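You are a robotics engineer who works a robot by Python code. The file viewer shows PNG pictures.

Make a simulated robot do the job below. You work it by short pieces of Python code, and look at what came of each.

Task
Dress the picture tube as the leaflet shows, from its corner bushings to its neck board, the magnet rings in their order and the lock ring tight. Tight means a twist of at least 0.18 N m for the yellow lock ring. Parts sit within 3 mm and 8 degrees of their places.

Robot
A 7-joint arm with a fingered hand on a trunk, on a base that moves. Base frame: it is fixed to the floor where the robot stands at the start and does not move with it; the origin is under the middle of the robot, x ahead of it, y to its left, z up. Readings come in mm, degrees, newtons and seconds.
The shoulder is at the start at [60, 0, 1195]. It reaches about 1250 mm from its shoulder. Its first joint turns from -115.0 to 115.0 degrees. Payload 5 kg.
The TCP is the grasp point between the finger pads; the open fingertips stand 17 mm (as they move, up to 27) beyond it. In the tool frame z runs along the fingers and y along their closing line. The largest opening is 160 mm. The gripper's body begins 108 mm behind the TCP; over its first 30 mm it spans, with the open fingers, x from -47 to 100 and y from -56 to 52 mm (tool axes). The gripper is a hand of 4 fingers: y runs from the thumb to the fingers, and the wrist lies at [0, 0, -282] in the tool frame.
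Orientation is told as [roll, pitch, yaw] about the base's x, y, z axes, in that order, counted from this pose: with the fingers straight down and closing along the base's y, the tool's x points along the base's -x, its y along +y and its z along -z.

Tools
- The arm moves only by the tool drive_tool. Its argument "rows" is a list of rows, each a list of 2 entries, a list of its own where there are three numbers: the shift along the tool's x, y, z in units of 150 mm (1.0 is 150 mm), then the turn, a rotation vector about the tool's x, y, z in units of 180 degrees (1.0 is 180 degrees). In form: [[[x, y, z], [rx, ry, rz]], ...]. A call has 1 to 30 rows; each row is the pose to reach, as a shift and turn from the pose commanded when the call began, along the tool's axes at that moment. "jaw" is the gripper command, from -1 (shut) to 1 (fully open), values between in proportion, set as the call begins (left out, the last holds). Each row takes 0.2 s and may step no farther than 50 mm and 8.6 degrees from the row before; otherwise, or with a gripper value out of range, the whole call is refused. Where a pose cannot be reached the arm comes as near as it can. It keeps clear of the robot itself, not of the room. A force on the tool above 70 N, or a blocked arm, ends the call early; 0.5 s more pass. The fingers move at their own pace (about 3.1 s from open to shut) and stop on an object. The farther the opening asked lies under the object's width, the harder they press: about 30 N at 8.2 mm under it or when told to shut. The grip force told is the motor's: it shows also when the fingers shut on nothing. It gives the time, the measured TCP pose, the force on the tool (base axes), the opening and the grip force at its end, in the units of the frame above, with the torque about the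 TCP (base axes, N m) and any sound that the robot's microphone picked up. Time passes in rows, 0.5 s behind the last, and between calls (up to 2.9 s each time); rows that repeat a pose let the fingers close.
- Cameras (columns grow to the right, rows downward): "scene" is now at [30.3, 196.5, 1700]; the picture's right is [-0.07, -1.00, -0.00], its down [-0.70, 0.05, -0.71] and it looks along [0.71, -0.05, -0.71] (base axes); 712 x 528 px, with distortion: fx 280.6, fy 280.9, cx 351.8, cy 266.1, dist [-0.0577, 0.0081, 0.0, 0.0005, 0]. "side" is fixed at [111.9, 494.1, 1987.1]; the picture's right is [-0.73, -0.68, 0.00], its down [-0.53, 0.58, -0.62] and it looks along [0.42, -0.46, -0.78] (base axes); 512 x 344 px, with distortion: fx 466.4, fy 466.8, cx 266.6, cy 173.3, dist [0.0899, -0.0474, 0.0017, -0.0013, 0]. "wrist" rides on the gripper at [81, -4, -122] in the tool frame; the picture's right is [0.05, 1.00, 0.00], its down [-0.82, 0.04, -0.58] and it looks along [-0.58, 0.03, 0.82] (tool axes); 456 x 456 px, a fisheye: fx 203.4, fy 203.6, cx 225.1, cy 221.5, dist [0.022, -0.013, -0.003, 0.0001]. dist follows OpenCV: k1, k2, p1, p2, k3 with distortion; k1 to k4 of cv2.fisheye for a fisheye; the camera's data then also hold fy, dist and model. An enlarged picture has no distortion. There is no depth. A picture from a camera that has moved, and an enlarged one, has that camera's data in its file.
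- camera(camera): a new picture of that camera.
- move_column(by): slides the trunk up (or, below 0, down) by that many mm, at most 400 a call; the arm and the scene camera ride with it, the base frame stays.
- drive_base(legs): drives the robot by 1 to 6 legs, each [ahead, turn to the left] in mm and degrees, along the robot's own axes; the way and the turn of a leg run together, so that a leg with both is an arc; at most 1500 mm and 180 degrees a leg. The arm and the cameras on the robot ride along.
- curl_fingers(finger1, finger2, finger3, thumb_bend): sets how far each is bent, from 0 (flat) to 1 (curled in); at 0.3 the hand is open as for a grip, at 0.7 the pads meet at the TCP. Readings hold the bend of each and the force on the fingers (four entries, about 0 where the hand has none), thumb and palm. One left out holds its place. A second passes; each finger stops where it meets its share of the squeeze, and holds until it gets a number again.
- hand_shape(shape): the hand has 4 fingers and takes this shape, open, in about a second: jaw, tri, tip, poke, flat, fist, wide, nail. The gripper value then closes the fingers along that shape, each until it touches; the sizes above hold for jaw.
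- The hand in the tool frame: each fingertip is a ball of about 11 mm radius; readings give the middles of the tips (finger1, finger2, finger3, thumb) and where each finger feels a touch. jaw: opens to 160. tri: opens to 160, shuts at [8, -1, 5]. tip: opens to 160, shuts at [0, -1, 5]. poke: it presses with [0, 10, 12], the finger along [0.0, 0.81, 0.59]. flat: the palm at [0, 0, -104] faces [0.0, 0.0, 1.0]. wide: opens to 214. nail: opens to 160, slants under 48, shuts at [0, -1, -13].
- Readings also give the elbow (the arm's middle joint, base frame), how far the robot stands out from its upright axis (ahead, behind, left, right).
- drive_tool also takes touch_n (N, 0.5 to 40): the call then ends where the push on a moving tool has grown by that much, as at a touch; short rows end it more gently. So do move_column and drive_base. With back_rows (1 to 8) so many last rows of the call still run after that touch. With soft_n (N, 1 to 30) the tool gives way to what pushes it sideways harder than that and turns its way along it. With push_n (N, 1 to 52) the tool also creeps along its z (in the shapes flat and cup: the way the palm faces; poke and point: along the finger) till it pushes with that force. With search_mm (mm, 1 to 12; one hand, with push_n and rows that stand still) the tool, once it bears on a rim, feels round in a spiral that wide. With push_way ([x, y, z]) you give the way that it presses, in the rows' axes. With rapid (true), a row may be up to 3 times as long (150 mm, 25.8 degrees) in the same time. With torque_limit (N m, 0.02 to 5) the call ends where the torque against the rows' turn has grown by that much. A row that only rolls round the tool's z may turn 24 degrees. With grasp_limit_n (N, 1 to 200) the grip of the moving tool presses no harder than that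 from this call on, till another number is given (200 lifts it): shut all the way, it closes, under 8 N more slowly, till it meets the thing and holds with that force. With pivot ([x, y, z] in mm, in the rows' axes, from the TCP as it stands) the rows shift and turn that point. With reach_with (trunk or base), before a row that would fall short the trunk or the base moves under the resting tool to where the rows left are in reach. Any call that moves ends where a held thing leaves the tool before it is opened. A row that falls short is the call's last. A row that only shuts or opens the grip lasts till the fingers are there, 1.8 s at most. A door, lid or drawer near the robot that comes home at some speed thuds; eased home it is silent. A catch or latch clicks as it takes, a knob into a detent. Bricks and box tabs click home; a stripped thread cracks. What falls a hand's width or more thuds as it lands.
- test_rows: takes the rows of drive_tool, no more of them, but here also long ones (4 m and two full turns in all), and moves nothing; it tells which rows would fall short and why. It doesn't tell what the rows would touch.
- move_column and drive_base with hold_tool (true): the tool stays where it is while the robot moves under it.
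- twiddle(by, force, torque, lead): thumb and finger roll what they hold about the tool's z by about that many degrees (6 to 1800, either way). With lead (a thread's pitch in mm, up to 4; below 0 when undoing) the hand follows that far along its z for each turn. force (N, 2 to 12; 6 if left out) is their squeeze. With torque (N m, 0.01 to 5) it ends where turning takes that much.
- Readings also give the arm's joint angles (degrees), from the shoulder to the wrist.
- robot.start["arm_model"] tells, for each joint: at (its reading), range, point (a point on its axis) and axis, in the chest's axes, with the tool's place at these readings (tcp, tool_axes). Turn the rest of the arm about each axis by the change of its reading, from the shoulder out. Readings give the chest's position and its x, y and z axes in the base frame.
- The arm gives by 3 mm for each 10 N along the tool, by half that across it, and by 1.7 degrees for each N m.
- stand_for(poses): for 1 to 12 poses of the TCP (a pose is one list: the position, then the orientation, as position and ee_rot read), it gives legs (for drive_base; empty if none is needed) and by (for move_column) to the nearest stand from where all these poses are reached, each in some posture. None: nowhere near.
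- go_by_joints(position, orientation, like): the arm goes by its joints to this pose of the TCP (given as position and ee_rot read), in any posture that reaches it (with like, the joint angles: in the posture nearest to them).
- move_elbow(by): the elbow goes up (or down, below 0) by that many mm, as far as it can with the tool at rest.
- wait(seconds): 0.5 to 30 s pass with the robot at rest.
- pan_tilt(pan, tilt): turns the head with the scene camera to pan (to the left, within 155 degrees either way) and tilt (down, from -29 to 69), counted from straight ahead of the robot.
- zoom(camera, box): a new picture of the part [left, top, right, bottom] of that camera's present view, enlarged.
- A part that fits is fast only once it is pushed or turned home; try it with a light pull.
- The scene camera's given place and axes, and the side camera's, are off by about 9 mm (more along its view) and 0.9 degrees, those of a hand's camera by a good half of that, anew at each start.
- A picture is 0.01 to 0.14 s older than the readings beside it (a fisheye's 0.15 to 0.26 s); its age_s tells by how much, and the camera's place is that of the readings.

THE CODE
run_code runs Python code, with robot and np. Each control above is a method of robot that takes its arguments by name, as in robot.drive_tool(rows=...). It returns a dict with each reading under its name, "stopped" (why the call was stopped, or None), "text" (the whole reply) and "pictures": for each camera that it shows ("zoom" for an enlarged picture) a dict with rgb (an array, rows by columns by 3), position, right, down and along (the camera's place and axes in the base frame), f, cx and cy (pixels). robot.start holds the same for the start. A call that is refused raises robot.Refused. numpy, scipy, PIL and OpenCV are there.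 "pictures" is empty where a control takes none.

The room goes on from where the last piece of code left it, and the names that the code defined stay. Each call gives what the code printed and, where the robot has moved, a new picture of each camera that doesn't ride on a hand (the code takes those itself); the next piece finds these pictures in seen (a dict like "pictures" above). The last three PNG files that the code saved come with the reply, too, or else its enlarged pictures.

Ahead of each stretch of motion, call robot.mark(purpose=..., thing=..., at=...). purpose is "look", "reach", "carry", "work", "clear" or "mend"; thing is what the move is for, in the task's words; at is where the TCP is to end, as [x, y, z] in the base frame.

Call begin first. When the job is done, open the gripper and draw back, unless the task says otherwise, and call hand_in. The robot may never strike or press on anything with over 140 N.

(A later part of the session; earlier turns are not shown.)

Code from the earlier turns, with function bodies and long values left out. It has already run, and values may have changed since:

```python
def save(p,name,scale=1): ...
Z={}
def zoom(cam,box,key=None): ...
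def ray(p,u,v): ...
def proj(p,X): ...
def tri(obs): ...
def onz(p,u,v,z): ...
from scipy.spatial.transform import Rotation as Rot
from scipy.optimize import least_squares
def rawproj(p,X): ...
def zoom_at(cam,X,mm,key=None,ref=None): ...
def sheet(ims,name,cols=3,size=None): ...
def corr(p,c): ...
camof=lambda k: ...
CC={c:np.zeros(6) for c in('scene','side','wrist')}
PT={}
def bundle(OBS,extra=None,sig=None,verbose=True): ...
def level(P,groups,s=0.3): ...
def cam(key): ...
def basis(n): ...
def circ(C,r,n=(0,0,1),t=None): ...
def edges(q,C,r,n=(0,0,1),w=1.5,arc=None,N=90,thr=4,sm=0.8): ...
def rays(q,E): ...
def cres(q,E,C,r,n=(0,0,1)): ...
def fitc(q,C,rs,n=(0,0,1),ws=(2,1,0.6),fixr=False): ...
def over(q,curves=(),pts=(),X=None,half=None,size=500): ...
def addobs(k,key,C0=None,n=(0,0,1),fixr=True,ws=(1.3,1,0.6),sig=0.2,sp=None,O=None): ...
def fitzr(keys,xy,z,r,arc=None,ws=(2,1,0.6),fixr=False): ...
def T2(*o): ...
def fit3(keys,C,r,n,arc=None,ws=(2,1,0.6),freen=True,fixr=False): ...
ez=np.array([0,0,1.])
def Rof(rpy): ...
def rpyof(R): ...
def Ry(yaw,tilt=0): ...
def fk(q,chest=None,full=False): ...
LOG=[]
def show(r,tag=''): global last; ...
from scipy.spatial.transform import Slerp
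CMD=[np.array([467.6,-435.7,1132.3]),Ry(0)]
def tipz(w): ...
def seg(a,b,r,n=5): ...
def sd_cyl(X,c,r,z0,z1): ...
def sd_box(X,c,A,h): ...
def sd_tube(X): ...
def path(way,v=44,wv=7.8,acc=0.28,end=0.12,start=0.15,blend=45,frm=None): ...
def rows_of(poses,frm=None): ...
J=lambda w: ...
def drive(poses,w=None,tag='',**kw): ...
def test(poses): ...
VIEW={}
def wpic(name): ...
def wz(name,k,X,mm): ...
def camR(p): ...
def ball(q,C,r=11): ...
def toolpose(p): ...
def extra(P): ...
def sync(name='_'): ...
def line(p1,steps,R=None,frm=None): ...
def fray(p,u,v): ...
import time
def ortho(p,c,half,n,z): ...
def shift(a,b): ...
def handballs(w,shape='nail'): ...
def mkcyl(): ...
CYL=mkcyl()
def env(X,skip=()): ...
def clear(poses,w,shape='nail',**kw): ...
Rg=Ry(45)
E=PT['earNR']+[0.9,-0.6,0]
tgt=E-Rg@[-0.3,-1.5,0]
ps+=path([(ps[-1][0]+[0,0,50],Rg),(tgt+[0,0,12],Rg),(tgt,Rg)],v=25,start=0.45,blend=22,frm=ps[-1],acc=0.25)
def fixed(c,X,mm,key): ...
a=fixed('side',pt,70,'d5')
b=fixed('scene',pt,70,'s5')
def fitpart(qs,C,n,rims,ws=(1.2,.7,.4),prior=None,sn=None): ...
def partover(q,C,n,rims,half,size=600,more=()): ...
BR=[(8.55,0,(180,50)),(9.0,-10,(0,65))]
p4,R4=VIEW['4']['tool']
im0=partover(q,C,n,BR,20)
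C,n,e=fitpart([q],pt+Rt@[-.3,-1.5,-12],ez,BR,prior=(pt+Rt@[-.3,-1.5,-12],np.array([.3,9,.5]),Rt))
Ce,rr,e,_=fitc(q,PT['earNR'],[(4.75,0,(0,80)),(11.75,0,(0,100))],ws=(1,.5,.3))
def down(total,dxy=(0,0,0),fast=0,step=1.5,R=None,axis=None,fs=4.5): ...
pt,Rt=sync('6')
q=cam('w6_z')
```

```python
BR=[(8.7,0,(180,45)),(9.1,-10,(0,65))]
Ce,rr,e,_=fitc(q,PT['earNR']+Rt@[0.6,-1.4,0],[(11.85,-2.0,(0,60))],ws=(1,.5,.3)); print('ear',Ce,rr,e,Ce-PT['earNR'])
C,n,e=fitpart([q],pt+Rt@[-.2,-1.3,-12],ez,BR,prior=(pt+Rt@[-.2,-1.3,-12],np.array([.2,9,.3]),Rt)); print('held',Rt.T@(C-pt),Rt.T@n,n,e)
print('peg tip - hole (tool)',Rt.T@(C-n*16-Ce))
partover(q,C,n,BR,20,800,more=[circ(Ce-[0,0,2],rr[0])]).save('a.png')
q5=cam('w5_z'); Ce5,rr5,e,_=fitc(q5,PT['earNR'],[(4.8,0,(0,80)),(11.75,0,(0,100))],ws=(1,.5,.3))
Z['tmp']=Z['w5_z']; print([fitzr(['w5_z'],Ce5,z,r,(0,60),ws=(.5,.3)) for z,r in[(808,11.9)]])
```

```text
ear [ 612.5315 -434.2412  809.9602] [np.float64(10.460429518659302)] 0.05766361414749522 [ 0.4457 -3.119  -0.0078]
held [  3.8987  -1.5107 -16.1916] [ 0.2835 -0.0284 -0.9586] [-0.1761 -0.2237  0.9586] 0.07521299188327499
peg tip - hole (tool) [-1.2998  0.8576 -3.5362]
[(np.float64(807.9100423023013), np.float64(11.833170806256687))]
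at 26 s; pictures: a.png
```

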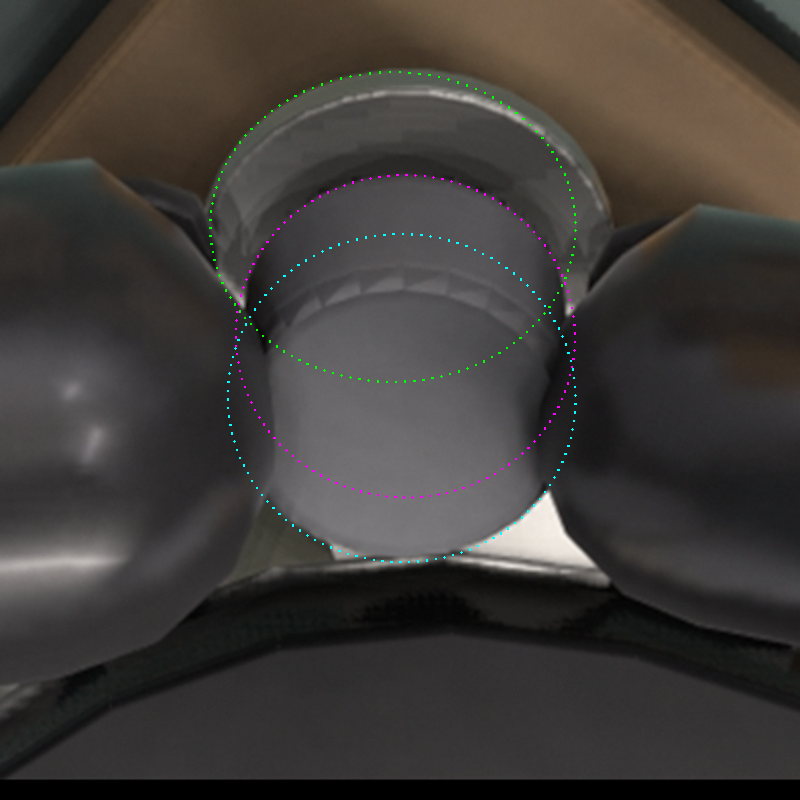

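```python
def intool(name,key):
    """camera of picture key expressed in the tool frame"""
    pt,Rt=toolpose(VIEW[name]['raw']); q=dict(cam(key)); q['position']=Rt.T@(q['position']-pt)
    for a in('right','down','along'): q[a]=Rt.T@q[a]
    return q
ims=[]
up=np.array([0,0,-1.])
for nm,key,zt in[('4','w4_b4',None),('5','w5_z',827.9),('6','w6_z',814)]:
    q=intool(nm,key)
    Ct,_,e1,_=fitc(q,[-.2,-1.3,-12],[(8.7,0,(180,35))],up,ws=(1,.5),fixr=True)
    Cbt,_,e2,_=fitc(q,[-.2,-1.3,-2],[(9.1,0,(0,60))],up,ws=(1,.5),fixr=True)
    cs=[circ(Ct,8.7),circ(Cbt,9.1)]; Ce=None
    if zt:
        Ce,_,e3,_=fitc(q,[0,-1.3,zt-810+2.06],[(11.83,0,(0,60))],up,ws=(1.5,.7,.4),fixr=True); cs.append(circ(Ce,11.83))
    print(nm,Ct.round(2),Cbt.round(2),Ce); ims.append(over(q,cs,[],[0,-1.3,-2],20,520))
sheet(ims,'a.png',3)
```

```text
4 [ -0.63  -1.56 -12.  ] [-0.77 -1.41 -2.  ] None
5 [ -0.13  -1.2  -12.  ] [-0.03 -1.2  -2.  ] [-0.6751 -1.1069 19.96  ]
6 [ -1.44  -0.97 -12.  ] [-0.62 -1.22 -2.  ] [-1.2005 -1.0053  6.06  ]
at 26 s; pictures: a.png
```

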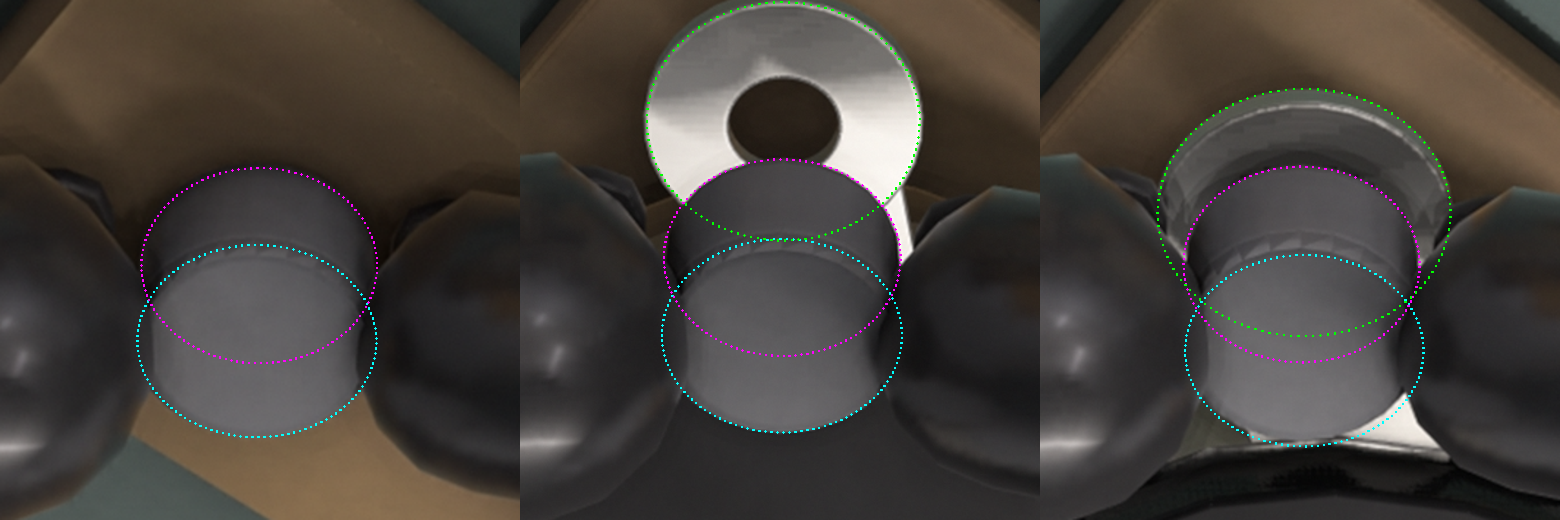

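```python
CMD[0]=np.array([611.2,-430.9,814.0]); CMD[1]=Ry(45)
robot.mark(purpose='work',thing='corner bushing',at=[611,-431,808])
r=drive([(CMD[0],CMD[1])]*8,tag='press',push_n=6,grasp_limit_n=8)
p=wpic('7'); pt,Rt=toolpose(p); print(pt); wz('7','z',pt+Rt@[0,-2,-3],50); q=intool('7','w7_z')
over(q,[circ([-.2,-1.3,-12],8.7),circ([-.2,-1.3,-2],9.1)],size=800).save('a.png')
```

```text
press t 28.3 pos [611.6, -431.4, 811.9] rot [0.2, 0.0, 45.0] F [0.1, -1.4, 4.3] T [0.0, 0.01, -0.01] w 13.7 gf 7.8 ff [0.0, 6.8, 0.0, 0.0, 9.8, 0.0] stop None
    mean force: [1.09, -1.07, 4.03]
    touch: [-, [-0.1, 7.1, -13.4], -, [-0.3, -10.6, -12.0]]
    joints allow a turn about the tool's z of: [360.0, -40.0]
   read-cmd [ 0.4 -0.5 -2.1] [ 0.14  0.14 -0.  ] tips [0.6, 14.3, -12.4] [-0.6, -20.0, -13.9] q [57.0, 56.3, 26.8, 96.0, -38.1, 37.4, -144.3] chest [-0.0, -0.9, 1195.8]
[ 611.5533 -430.8549  810.8647]
at 28 s; pictures: scene, side, a.png
```

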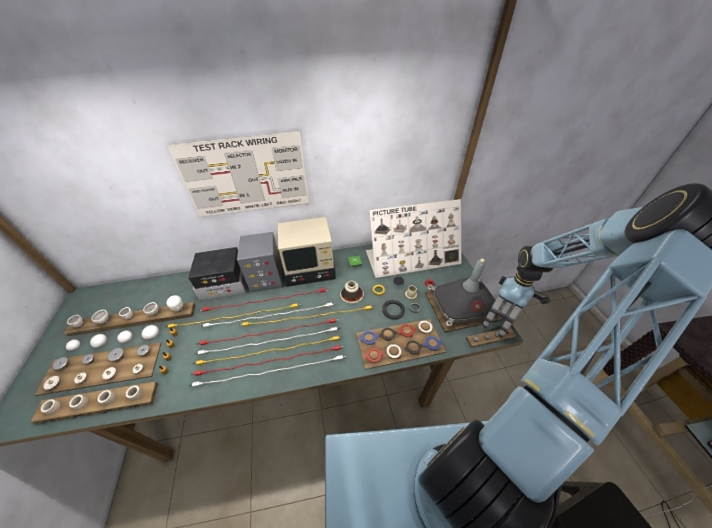

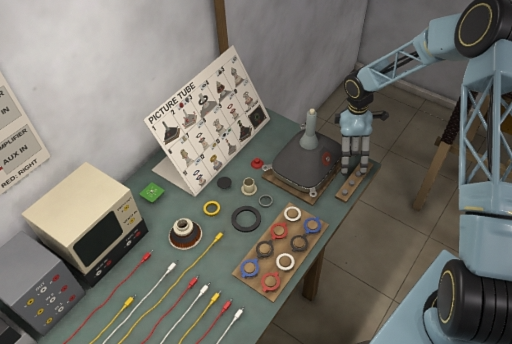

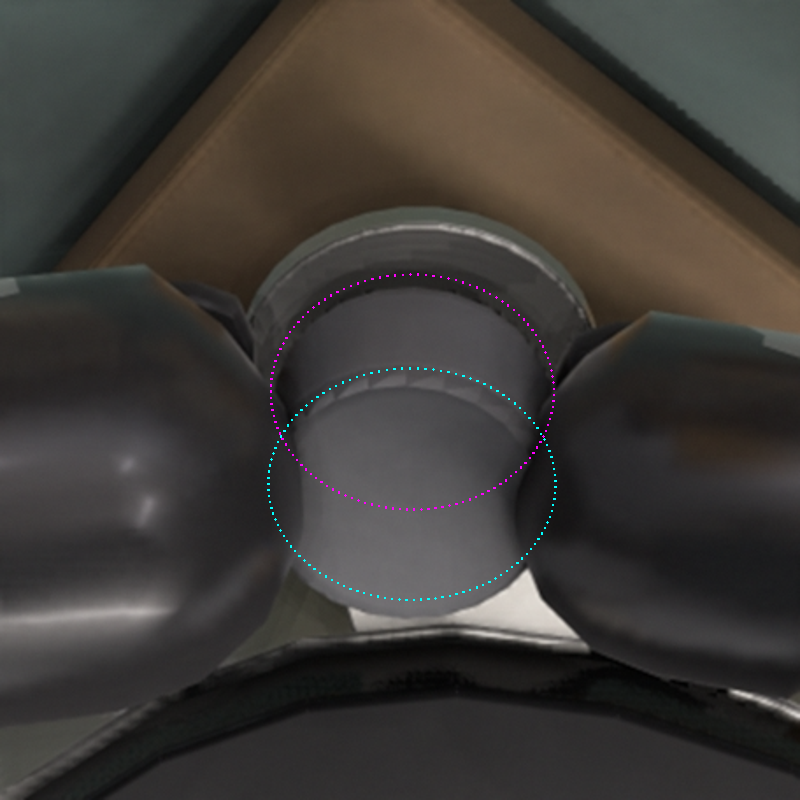

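```python
CMD[0]=np.array([611.2,-430.9,809.8])
r=drive([(CMD[0],CMD[1])]*8,tag='press',push_n=10,grasp_limit_n=10)
p=wpic('8'); pt,Rt=toolpose(p); print(pt); wz('8','z',pt+Rt@[0,-2,-3],50); q=intool('8','w8_z')
over(q,[circ([-.2,-1.3,-12],8.7),circ([-.2,-1.3,-2],9.1)],size=800).save('a.png')
```

```text
press t 30.3 pos [611.1, -431.3, 807.9] rot [0.2, 0.0, 45.0] F [1.4, 0.7, 6.9] T [-0.03, 0.03, -0.02] w 13.7 gf 9.7 ff [0.1, 10.2, 0.0, 0.0, 12.5, 0.0] stop None
    mean force: [1.39, -1.16, 6.82]
    touch: [-, [0.0, 6.4, -12.4], -, [-0.4, -10.3, -12.0]]
    joints allow a turn about the tool's z of: [360.0, -40.0]
    heard: snap
   read-cmd [-0.1 -0.4 -1.9] [ 0.14  0.14 -0.  ] tips [0.6, 14.3, -12.4] [0.3, -19.3, -14.7] q [56.9, 56.7, 26.6, 95.8, -38.2, 37.1, -144.2] chest [-0.1, -0.7, 1195.8]
[ 611.2082 -431.8595  806.342 ]
at 30 s; pictures: scene, side, a.png
```

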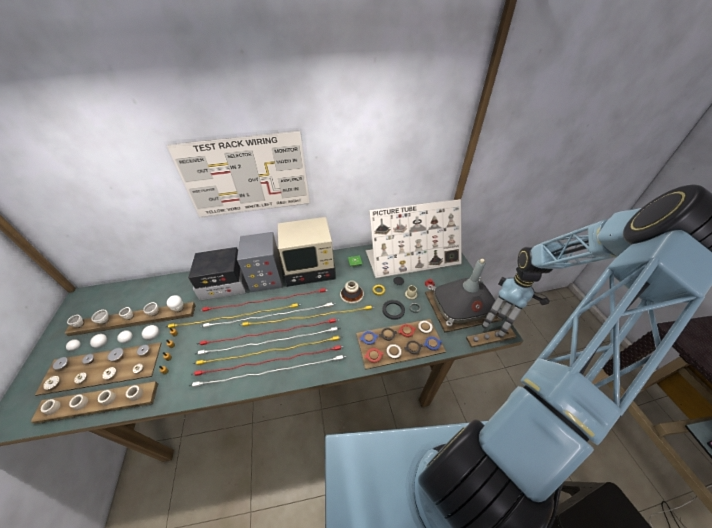

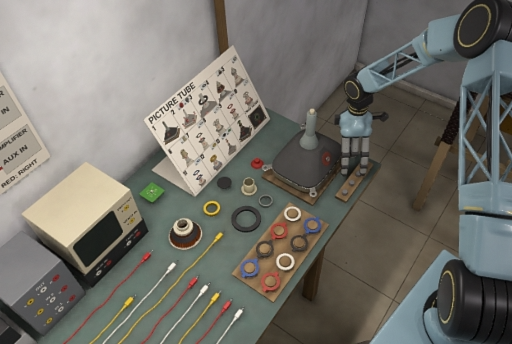

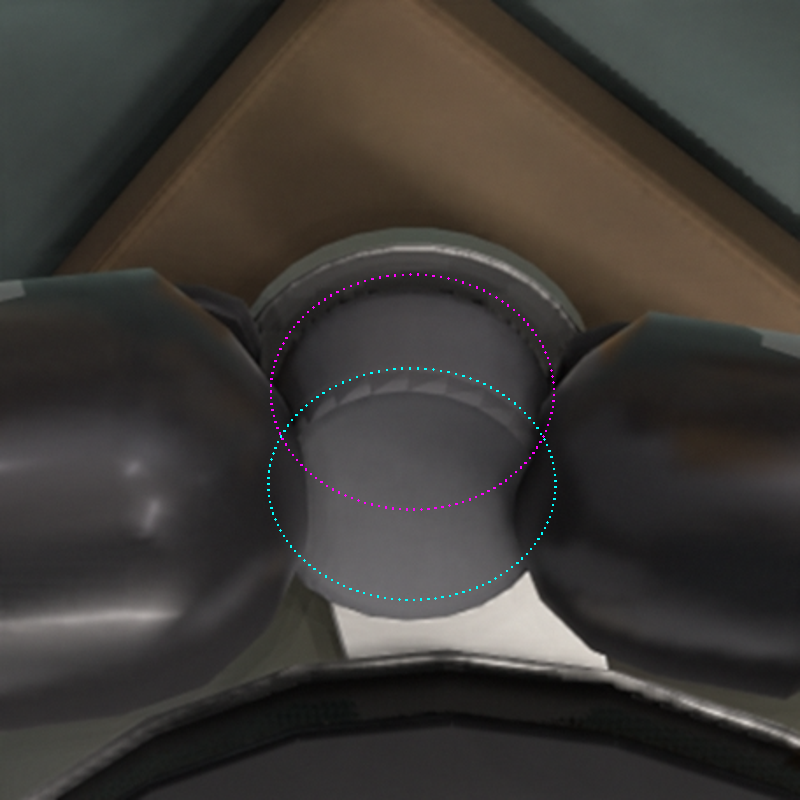

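```python
RB=np.array([-0.3,0.5,0.9])   # mean of reading minus camera-derived pose
def est(name='_',gz=0.3,gl=0.3,axis=None):
    """blend the noisy pose readings into the commanded pose; gz: gain along the axis of a push"""
    p=wpic(name); pt,Rt=toolpose(p); m=(pt+np.array(last['position'])-RB)/2
    F=np.array(last['ft_force']); Ft=Rt.T@F; give=Rt@(Ft*[.15,.15,.3]) if np.linalg.norm(F)>1.8 else np.zeros(3)
    d=m-give-CMD[0]; ax=ez if axis is None else np.array(axis); da=ax*(ax@d)
    CMD[0]=CMD[0]+gz*da+gl*(d-da)
    dr=(Rot.from_matrix(Rt@CMD[1].T).as_rotvec()+Rot.from_matrix(Rof(last['ee_rot'])@CMD[1].T).as_rotvec())/2
    if np.linalg.norm(F)<3: CMD[1]=Rot.from_rotvec(dr*0.2).as_matrix()@CMD[1]
    VIEW[name]['tool']=((CMD[0]+give+m)/2,Rt); VIEW[name]['cmd']=(CMD[0].copy(),CMD[1].copy())
    print('   meas',m.round(2),'meas-cmd',d.round(2),np.degrees(dr).round(2),'-> cmd',CMD[0].round(2)); return VIEW[name]['tool']
def wzt(name,k,Xt,mm):
    pt,Rt=toolpose(VIEW[name]['raw']); wz(name,k,pt+Rt@np.array(Xt,float),mm); return intool(name,'w%s_%s'%(name,k))
est(gz=1)
CYL['seat_earNR']=(PT['earNR'],9,810,820); CYL.pop('b4')
def over_bushing(k,way,yaw=45):
    Rg=Ry(yaw); pg=np.array([*PT[k][:2],0])+[0.3,-0.2,0]-Rg@[-0.2,-1.6,0]
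    robot.mark(purpose='clear',thing='corner bushing',at=(CMD[0]+[0,0,22]).round().tolist())
    drive(line(CMD[0]+[0,0,22],[1,1,3,7,10]),w=28,tag='let go',grasp_limit_n=30)
    robot.mark(purpose='reach',thing='corner bushing',at=[*pg[:2].round().tolist(),771])
    ps=path(way+[(pg+[0,0,835],Rg),(pg+[0,0,775],Rg)],blend=35,end=0.07); c=clear(ps,28,n=3); print(len(ps),c)
    assert c[0][0]>2
    drive(ps,tag='over '+k); return look_bushing(k)
def look_bushing(k):
    pt,Rt=est('g'); q=wzt('g','b',[0,-2,-5],55)
    X=Rt.T@(PT[k]-pt); C,_,e,_=fitc(q,X,[(8.55,0,(180,85))],up,ws=(2,1,.5),fixr=True); print('bushing in tool',C.round(2),'expected',X.round(2),e)
    over(q,[circ(C,8.55)],size=600).save('a.png'); return C
Cb_=over_bushing('b3',[(CMD[0]+[0,0,42],None,12)])
a=fixed('side',PT['earNR']+[0,0,5],60,'d9'); b=fixed('scene',PT['earNR']+[0,0,5],60,'s9')
sheet([over(cam(k),[circ(PT['earNR'],11.8),circ(PT['earNR']+[0,0,10],8.55)],[],PT['earNR'],25,600) for k in('d9','s9')],'b.png',2)
```

```text
meas [ 611.3  -431.83  806.67] meas-cmd [-0.11 -1.03 -5.2 ] [ 0.14  0.12 -0.04] -> cmd [ 611.17 -431.21  804.6 ]
let go t 33.7 pos [608.6, -430.3, 826.8] rot [0.3, 0.0, 45.0] F [-0.7, -0.8, -0.1] T [-0.03, 0.0, -0.02] w 28.5 gf 0.1 ff [0.1, 0.0, 0.0, 0.0, 0.0, 0.0] stop None
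    joints allow a turn about the tool's z of: [360.0, -40.0]
   read-cmd [-2.6  0.9  0.2] [ 0.21  0.21 -0.  ] tips [0.7, 25.2, -12.4] [0.5, -26.7, -14.2] q [57.6, 55.0, 27.5, 96.4, -37.5, 38.4, -144.7] chest [0.2, -1.0, 1195.8]
8 [(5.1, 'pinch', 'holder', 7), (5.9, 'fingers', 'seat_earNR', 7), (5.9, 'pinch', 'b3', 7)]
over b3 t 35.5 pos [533.8, -384.1, 775.5] rot [0.4, -0.1, 45.0] F [-0.2, -0.6, 0.0] T [0.05, 0.02, -0.02] w 28.5 gf 0.1 ff [0.1, 0.0, 0.0, 0.1, 0.0, 0.0] stop None
    joints allow a turn about the tool's z of: [360.0, -50.0]
   read-cmd [-1.7  2.9  0.5] [0.35 0.21 0.  ] tips [0.7, 25.2, -12.4] [0.5, -26.7, -14.2] q [56.3, 53.6, 21.6, 109.1, -42.5, 25.9, -138.4] chest [0.2, -0.9, 1195.8]
   meas [ 534.54 -385.48  774.45] meas-cmd [-0.97  1.48 -0.55] [ 0.38  0.23 -0.07] -> cmd [ 535.22 -386.51  774.83]
bushing in tool [ 1.84 -3.71 -7.64] expected [ 0.08 -2.31 -7.64] 0.05536337592474387
at 35 s; pictures: scene, side, a.png, b.png
```

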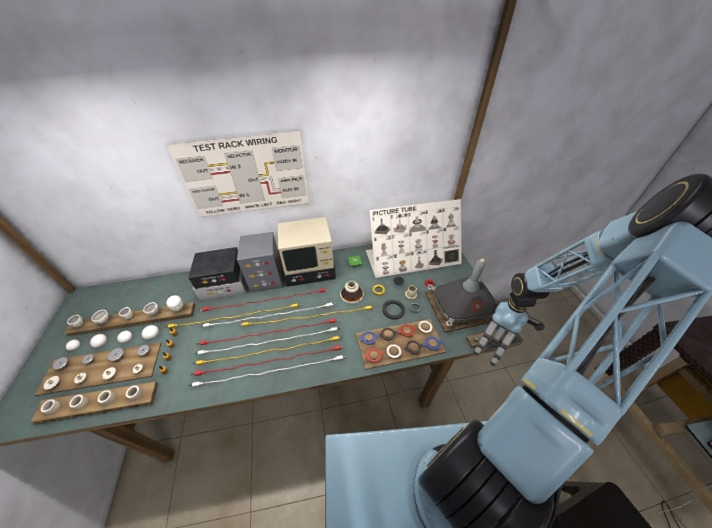

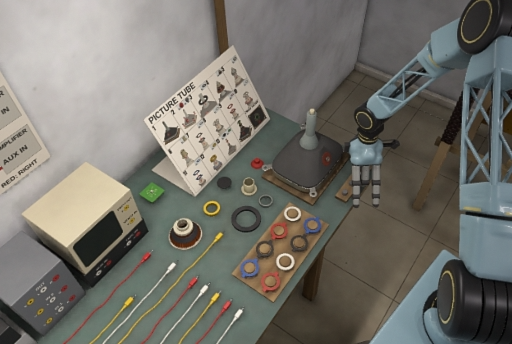

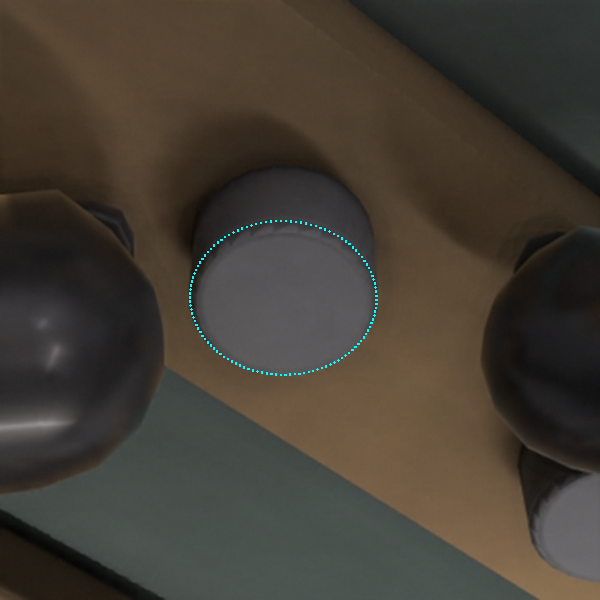

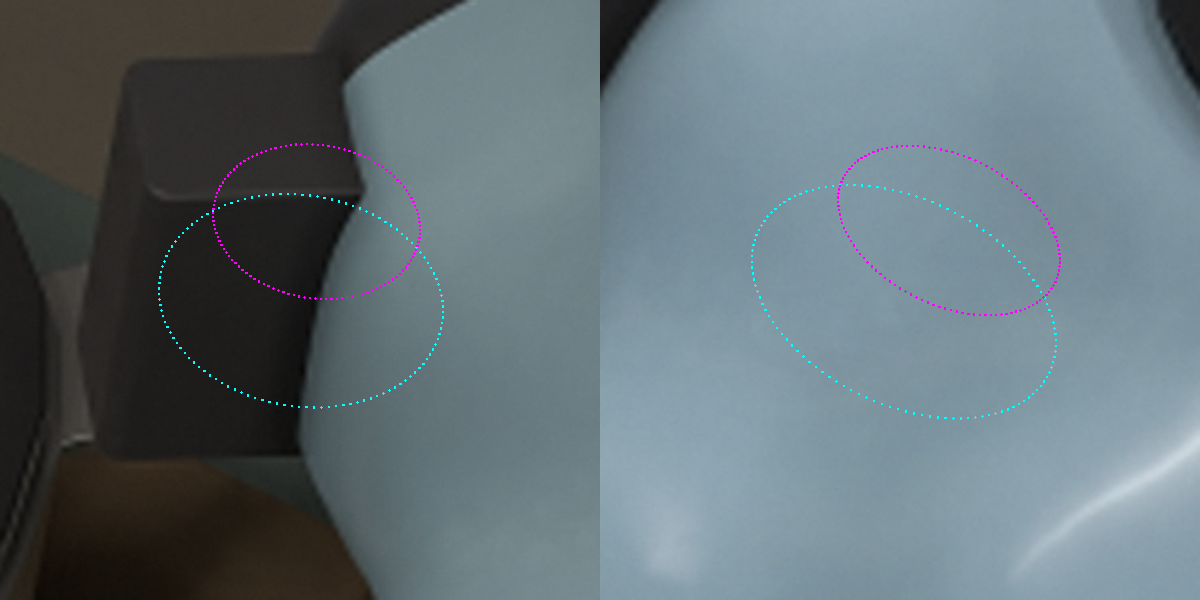

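```python
def stand_and_shut(C,tgt=(-0.2,-1.5),dz=2.5,check=True):
    d=CMD[1]@np.array([C[0]-tgt[0],C[1]-tgt[1],0]); p=CMD[0]+d
    ps=[(p-[0,0,0.3],CMD[1])]+[(p-[0,0,dz],CMD[1])]*4
    r=drive(ps,tag='stand',push_n=3)
    if check:
        pt,Rt=est('g',gz=1); q=wzt('g','b',[0,-2,-8],55)
        C,_,e,_=fitc(q,[tgt[0],tgt[1],-12],[(8.55,0,(180,85))],up,ws=(2,1,.5),fixr=True); print('bushing in tool',C.round(2),e)
        over(q,[circ(C,8.55)],size=600).save('a.png')
    return C
C=stand_and_shut(Cb_)
```

```text
stand t 36.6 pos [534.9, -390.0, 770.1] rot [0.2, 0.1, 45.0] F [1.8, -0.1, 4.0] T [-0.04, -0.02, 0.04] w 28.5 gf 0.1 ff [0.0, 0.7, 0.0, 0.1, 2.0, 0.0] stop None
    mean force: [0.48, 0.23, 2.26]
    touch: [-, [0.1, 17.6, -1.5], -, [1.1, -25.6, -1.9]]
    joints allow a turn about the tool's z of: [360.0, -50.0]
   read-cmd [-0.4 -0.5 -2.2] [-0.    0.17  0.01] tips [0.7, 25.2, -12.4] [-0.2, -25.7, -13.9] q [56.3, 54.2, 21.3, 108.6, -42.8, 25.7, -138.5] chest [-0.0, -0.8, 1195.9]
   meas [ 535.47 -389.74  769.54] meas-cmd [-0.14 -0.21 -3.99] [0.04 0.21 0.04] -> cmd [ 535.3  -389.58  768.34]
bushing in tool [ -2.59  -0.46 -12.  ] 0.04919817094693921
at 37 s; pictures: scene, side, a.png
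```

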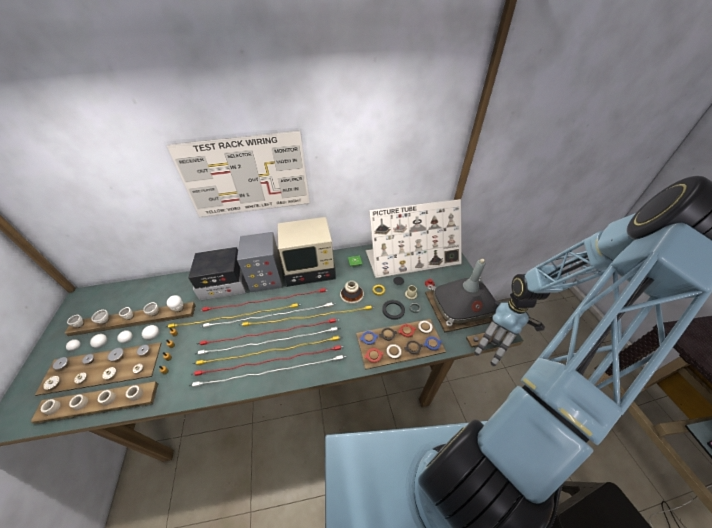

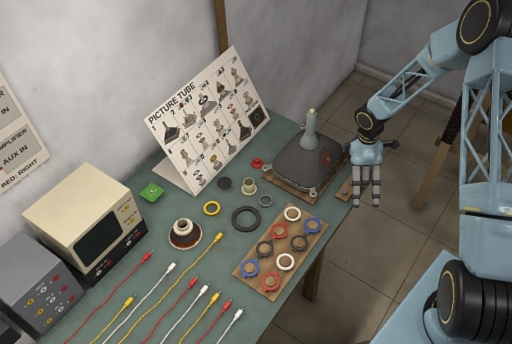

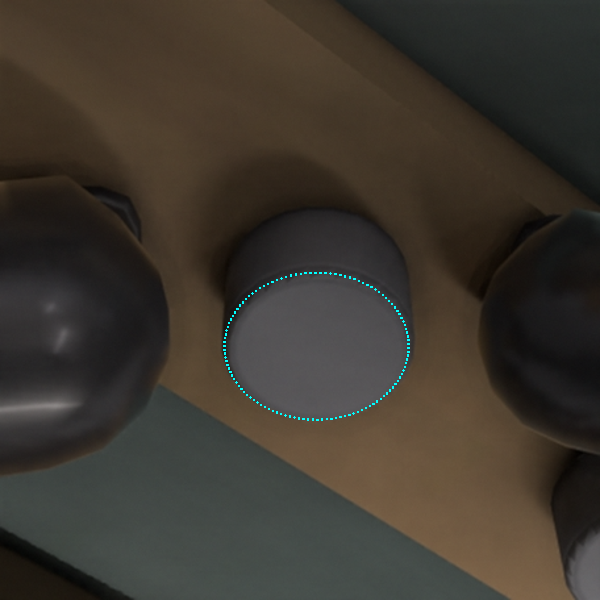

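```python
for tag,r in LOG[-9:]:
    pf,Rf=fk(r['joint angles'],r['chest position']); print(tag,r['time_s'],'fk',pf.round(1),'read',r['position'],r['robot x, y, heading'])
for i in range(3):
    r=robot.camera(camera='wrist'); p=r['pictures']['wrist']; print(r.get('time_s'),p['age_s'],toolpose(p)[0].round(2),list(r.keys()))
    VIEW['g']['raw']=p; q=wzt('g','b',[0,-2,-8],55); C,_,e,_=fitc(q,[-2,-.5,-12],[(8.55,0,(180,85))],up,ws=(2,1,.5),fixr=True); print(C)
a=fixed('side',PT['earNR']+[0,0,5],60,'d9')
over(q,[circ(C,8.55)],size=600).save('a.png')
```

```text
stand 20.0 fk [ 542.  -432.3  771.4] read [541.9, -431.2, 771.1] [1.1, -0.0, 0.3]
shut 21.5 fk [ 542.5 -432.7  771.4] read [542.1, -431.5, 770.7] [1.1, -0.0, 0.3]
over ear 24.2 fk [ 610.4 -430.6  830.1] read [610.7, -429.4, 829.1] [1.1, -0.0, 0.3]
insert 26.4 fk [ 610.8 -431.4  814.8] read [611.0, -430.9, 815.2] [1.1, -0.0, 0.3]
press 28.3 fk [ 610.7 -430.5  812.6] read [611.6, -431.4, 811.9] [1.1, -0.0, 0.3]
press 30.3 fk [ 610.9 -431.1  808.2] read [611.1, -431.3, 807.9] [1.1, -0.0, 0.3]
let go 33.7 fk [ 609.7 -431.7  828.1] read [608.6, -430.3, 826.8] [1.1, -0.0, 0.3]
over b3 35.5 fk [ 534.6 -385.5  776.4] read [533.8, -384.1, 775.5] [1.1, -0.0, 0.3]
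stand 36.6 fk [ 534.2 -389.4  771.2] read [534.9, -390.0, 770.1] [1.1, -0.0, 0.3]
None 0.225 [ 535.75 -388.98  769.88] ['stopped', 'text', 'taken', 'pictures']
[ -2.5781  -0.4337 -12.    ]
None 0.225 [ 535.75 -388.98  769.88] ['stopped', 'text', 'taken', 'pictures']
[ -2.5685  -0.4419 -12.    ]
None 0.225 [ 535.75 -388.98  769.88] ['stopped', 'text', 'taken', 'pictures']
[ -2.589   -0.4667 -12.    ]
at 37 s; pictures: a.png
```

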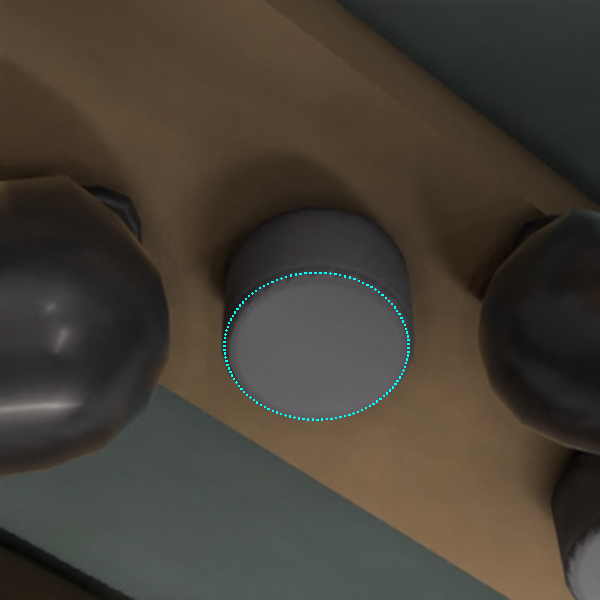

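```python
d=CMD[1]@np.array([-1.9,0.8,0]); p=CMD[0]+d
r=drive([(CMD[0]+d*0.6+[0,0,1.2],CMD[1]),(p+[0,0,1.2],CMD[1]),(p+[0,0,0.3],CMD[1]),(p+[0,0,0.3],CMD[1])],tag='slide',push_n=3)
def settle_test(Xt,sp):
    for i in range(3):
        p=wpic('g'); q=wzt('g','b',Xt,55); C,_,e,_=fitc(q,Xt,sp,up,ws=(2,1,.5),fixr=True); print(i,toolpose(p)[0].round(2),p['age_s'],C.round(2),round(e,2)); time.sleep(0.7)
    return q,C
q,C=settle_test([-.5,-1.3,-12.3],[(8.55,0,(180,85))])
if abs(C[0]+0.4)<1.2:
    r=drive([(CMD[0],CMD[1])]*4,w=0,tag='shut',push_n=3,grasp_limit_n=5)
    est('g',gz=1); q=wzt('g','b',[0,-2,-8],55)
over(q,[circ([-.2,-1.3,-12],8.7),circ([-.2,-1.3,-2],9.1)],size=600).save('a.png')
```

```text
slide t 37.7 pos [534.5, -386.9, 770.2] rot [0.3, 0.1, 44.9] F [-0.4, 0.2, 2.9] T [0.02, 0.0, -0.01] w 28.9 gf 0.0 ff [0.1, 1.3, 0.0, 0.0, 2.0, 0.0] stop None
    touch: [-, [-0.1, 18.4, -0.6], -, [-0.1, -27.0, -2.5]]
    joints allow a turn about the tool's z of: [360.0, -50.0]
   read-cmd [-1.6  0.8  1.6] [ 0.07  0.24 -0.09] tips [0.7, 25.2, -12.4] [0.0, -27.1, -14.5] q [56.1, 54.1, 21.2, 108.7, -42.8, 25.6, -138.2] chest [-0.1, -0.8, 1195.8]
0 [ 535.75 -388.12  769.94] 0.228 [ -1.07  -1.83 -12.3 ] 0.05
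1 [ 535.75 -388.12  769.94] 0.228 [ -1.07  -1.85 -12.3 ] 0.05
2 [ 535.75 -388.12  769.94] 0.228 [ -1.07  -1.8  -12.3 ] 0.05
shut t 39.0 pos [535.0, -386.7, 770.4] rot [0.2, 0.1, 44.9] F [-0.4, 0.4, 2.8] T [-0.02, -0.05, 0.0] w 15.3 gf 5.1 ff [0.0, 3.2, 0.0, 0.0, 4.6, 0.0] stop None
    mean force: [0.39, -0.19, 2.99]
    touch: [-, [0.3, 8.0, -12.7], -, [0.0, -15.4, -7.4]]
    joints allow a turn about the tool's z of: [360.0, -50.0]
   read-cmd [-1.1  1.   1.8] [-0.    0.17 -0.09] tips [0.4, 15.3, -12.6] [0.4, -20.4, -15.2] q [56.1, 54.2, 21.2, 108.7, -42.8, 25.5, -138.2] chest [-0.0, -0.8, 1195.8]
   meas [ 535.77 -387.1   769.2 ] meas-cmd [-0.25  0.51 -0.28] [-0.01  0.15 -0.02] -> cmd [ 536.   -387.51  768.36]
at 39 s; pictures: scene, side, a.png
```

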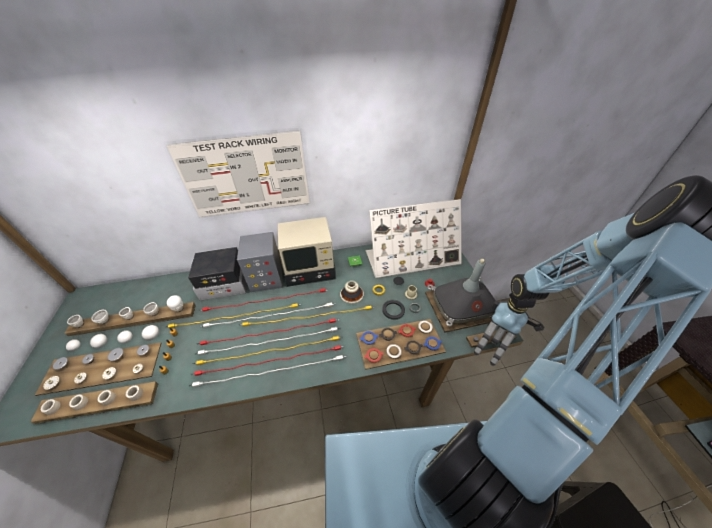

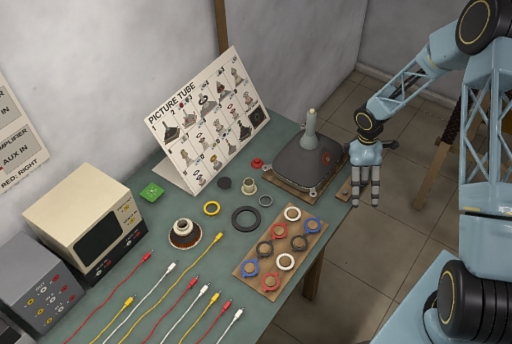

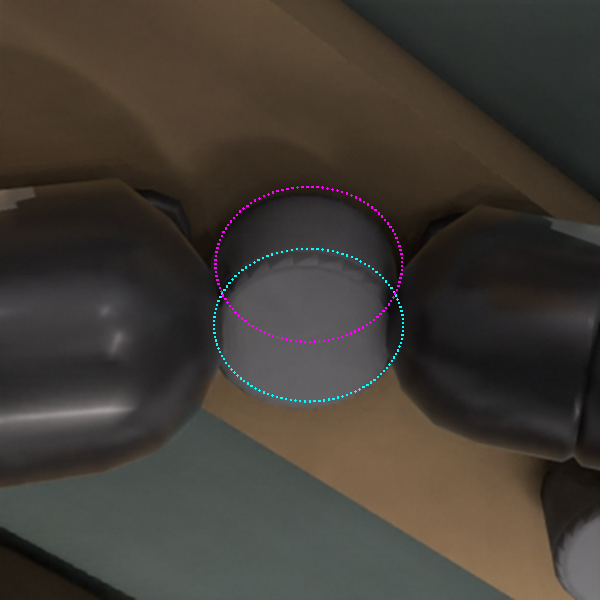

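```python
HB=[(0,-1.5,3,5),(0,-1.5,-7,9)]
def settle(ps):
    """ease the end: a tiny last step, so that the picture behind the call shows the hand at rest"""
    a,b=ps[-2],ps[-1]; return ps[:-1]+[(b[0]+(a[0]-b[0])*0.12,b[1]),b]
def carry_bushing(k,ear,yaw,way,go=True):
    R1=Ry(yaw); tgt=PT[ear]-R1@[-0.4,-1.3,0]; tgt[2]=825
    ps=line(CMD[0]+[0,0,21],[5,8,8])
    ps+=settle(path([(ps[-1][0]+[0,0,45],CMD[1],20)]+way+[(tgt+[0,0,35],R1,22),(tgt,R1)],start=0.3,frm=ps[-1],end=0.06,acc=0.25))
    c=clear(ps[3:],16,skip=[k],held=HB,n=5); print(len(ps),c)
    if not go: test(ps); return
    assert c[0][0]>4
    robot.mark(purpose='carry',thing='corner bushing',at=[*tgt[:2].round().tolist(),807])
    drive(ps,tag='over '+ear); CYL.pop(k,None); return look_ear(ear)
def look_ear(ear):
    pt,Rt=est('e'); q=wzt('e','z',[0,-1.5,2],48); dn=Rt.T@ez
    Ct,_,e1,_=fitc(q,[-.4,-1.3,-12],[(8.7,0,(180,35))],dn,ws=(1,.5),fixr=True)
    Cbt,_,e2,_=fitc(q,[-.4,-1.3,-2],[(9.1,0,(0,60))],dn,ws=(1,.5),fixr=True)
    X=Rt.T@(PT[ear]-pt); Ce,_,e3,_=fitc(q,X,[(11.83,-2.06,(0,70))],dn,ws=(2,1,.5,.3),fixr=True)
    Ch,_,e4,_=fitc(q,Ce,[(4.8,0,(0,45))],dn,ws=(.6,.3),fixr=True)
    d=Ce-Cbt; d=d-dn*(d@dn)
    print('top',Ct.round(2),'bottom',Cbt.round(2),'ear',Ce.round(2),'hole',Ch.round(2),'expected',X.round(2),'-> move (tool)',d.round(2),np.round([e1,e2,e3,e4],2))
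    over(q,[circ(Ct,8.7,dn),circ(Cbt,9.1,dn),circ(Ce-dn*2.06,11.83,dn),circ(Ch,4.8,dn)],size=700).save('a.png'); return Rt@d
carry_bushing('b3','earFR',-35,[(np.array([570,-470,885.]),Ry(35),60),(np.array([740,-490,895.]),Ry(-20),60)],go=False)
```

```text
21 [(4.4, 'idle', 'tube', 7), (7.0, 'held', 'earFR', 17), (14.4, 'idle', 'cone', 7), (16.5, 'held', 'tube', 17), (17.9, 'pinch', 'earFR', 17)]
every row is in reach
fingertips at the last pose, as now bent (base frame): [[835.0, -291.0, 835.0], [801.0, -392.0, 839.0], [885.0, -325.0, 836.0], [780.0, -422.0, 841.0]]
at 39 s; pictures: scene, side
```

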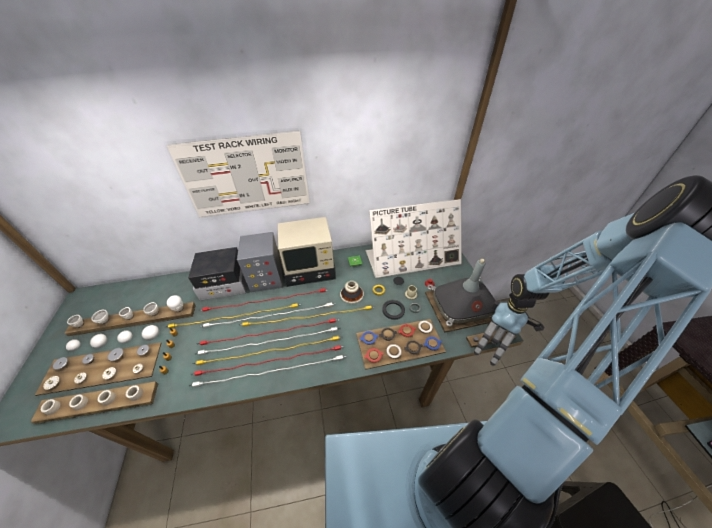

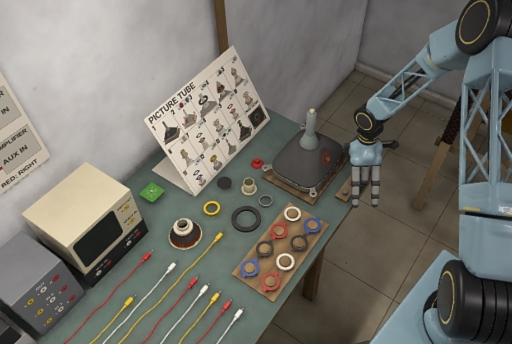

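```python
wayFR=[(np.array([580,-490,900.]),Ry(35),60),(np.array([745,-510,905.]),Ry(-22),60)]
carry_bushing('b3','earFR',-35,wayFR,go=False)
d=carry_bushing('b3','earFR',-35,wayFR)
```

```text
22 [(7.0, 'held', 'earFR', 18), (16.5, 'held', 'tube', 18), (17.9, 'pinch', 'earFR', 18), (19.4, 'fingers', 'seat_earNR', 0), (20.6, 'pinch', 'tube', 18)]
every row is in reach
fingertips at the last pose, as now bent (base frame): [[835.0, -291.0, 835.0], [801.0, -392.0, 839.0], [885.0, -325.0, 836.0], [780.0, -422.0, 841.0]]
22 [(7.0, 'held', 'earFR', 18), (16.5, 'held', 'tube', 18), (17.9, 'pinch', 'earFR', 18), (19.4, 'fingers', 'seat_earNR', 0), (20.6, 'pinch', 'tube', 18)]
over earFR t 43.6 pos [791.9, -405.1, 827.0] rot [0.0, 0.1, -34.9] F [-0.7, 0.8, 0.1] T [-0.03, -0.02, 0.0] w 13.1 gf 5.3 ff [0.1, 3.6, 0.0, 0.0, 3.4, 0.0] stop None
    touch: [-, [0.8, 6.9, -11.8], -, [0.0, -10.8, -11.1]]
    joints allow a turn about the tool's z of: [290.0, -120.0]
   read-cmd [-1.1  0.4  2. ] [0.06 0.08 0.1 ] tips [-0.5, 15.9, -11.8] [-0.1, -21.5, -13.9] q [35.8, 63.7, 12.7, 68.8, -14.9, 49.2, -75.3] chest [0.2, -0.8, 1195.8]
   meas [ 792.   -405.19  825.51] meas-cmd [-1.04  0.33  0.51] [0.12 0.01 0.13] -> cmd [ 792.73 -405.42  825.15]
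top [ -1.07  -1.79 -12.  ] bottom [-1.18 -1.85 -2.  ] ear [-1.13 -0.26 15.38] hole [-0.44 -1.74 15.38] expected [-1.09 -1.14 15.38] -> move (tool) [0.07 1.65 0.01] [0.01 0.13 0.13 0.13]
at 44 s; pictures: scene, side, a.png
```

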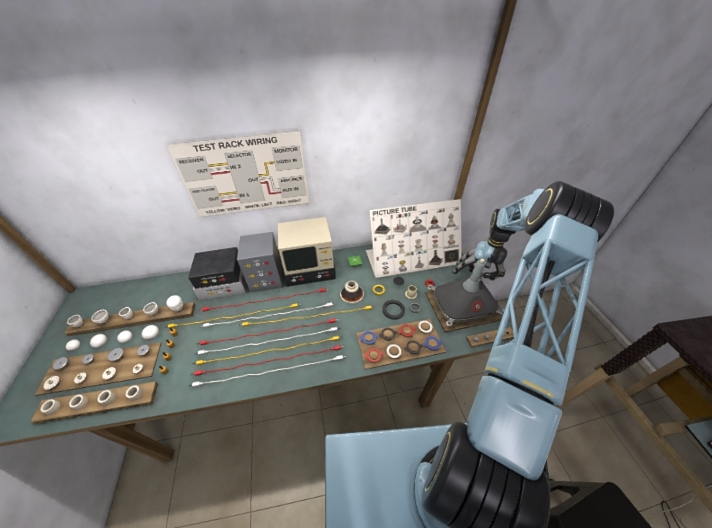

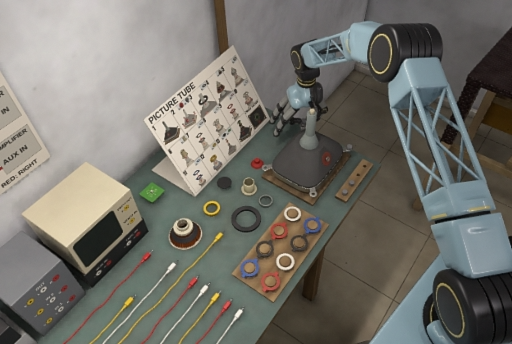

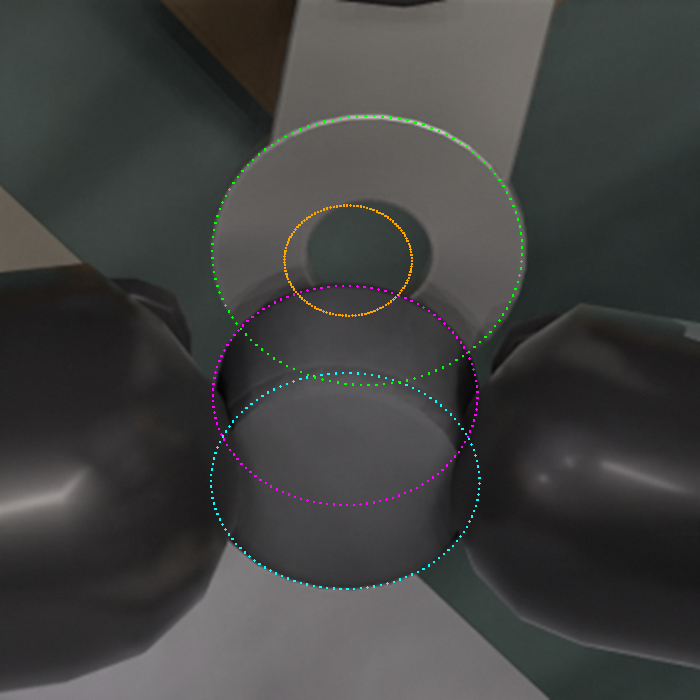

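```python
def look_ear(ear,far):
    pt,Rt=VIEW['e']['tool']; q=intool('e','we_z'); dn=Rt.T@ez
    Ct,_,e1,_=fitc(q,[-.4,-1.3,-12],[(8.7,0,(180,35))],dn,ws=(1,.5),fixr=True)
    Cbt,_,e2,_=fitc(q,[-.4,-1.3,-2],[(9.1,0,(0,60))],dn,ws=(1,.5),fixr=True)
    X=Rt.T@(PT[ear]-pt); sp=(11.7,0,(0,80)) if far else (11.83,-2.06,(0,70))
    Ce,_,e3,_=fitc(q,X,[sp],dn,ws=(2,1,.5,.3),fixr=True)
    Ch,_,e4,_=fitc(q,Ce,[(4.8,0,(0,45))],dn,ws=(.6,.3),fixr=True)
    d=Ce-Cbt; d=d-dn*(d@dn)
    print('top',Ct.round(2),'bottom',Cbt.round(2),'ear',Ce.round(2),'hole',Ch.round(2),'expected',X.round(2),'-> move (tool)',d.round(2),np.round([e1,e2,e3,e4],2))
    over(q,[circ(Ct,8.7,dn),circ(Cbt,9.1,dn),circ(Ce+dn*sp[1],sp[0],dn),circ(Ch,4.8,dn)],size=700).save('a.png'); return Rt@d
d=look_ear('earFR',True)
a=fixed('side',PT['earNR']+[0,0,5],60,'d9'); b=fixed('scene',PT['earNR']+[0,0,5],60,'s9')
sheet([over(cam(k),[circ(PT['earNR'],11.8),circ(PT['earNR']+[0,0,10],8.55)],[],PT['earNR'],25,600) for k in('d9','s9')],'b.png',2)
```

```text
top [ -1.07  -1.79 -12.  ] bottom [-1.18 -1.85 -2.  ] ear [ 0.04 -0.26 15.38] hole [ 0.1  -0.24 15.38] expected [-1.09 -1.14 15.38] -> move (tool) [1.24 1.64 0.01] [0.01 0.13 0.12 0.02]
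at 44 s; pictures: a.png, b.png
```

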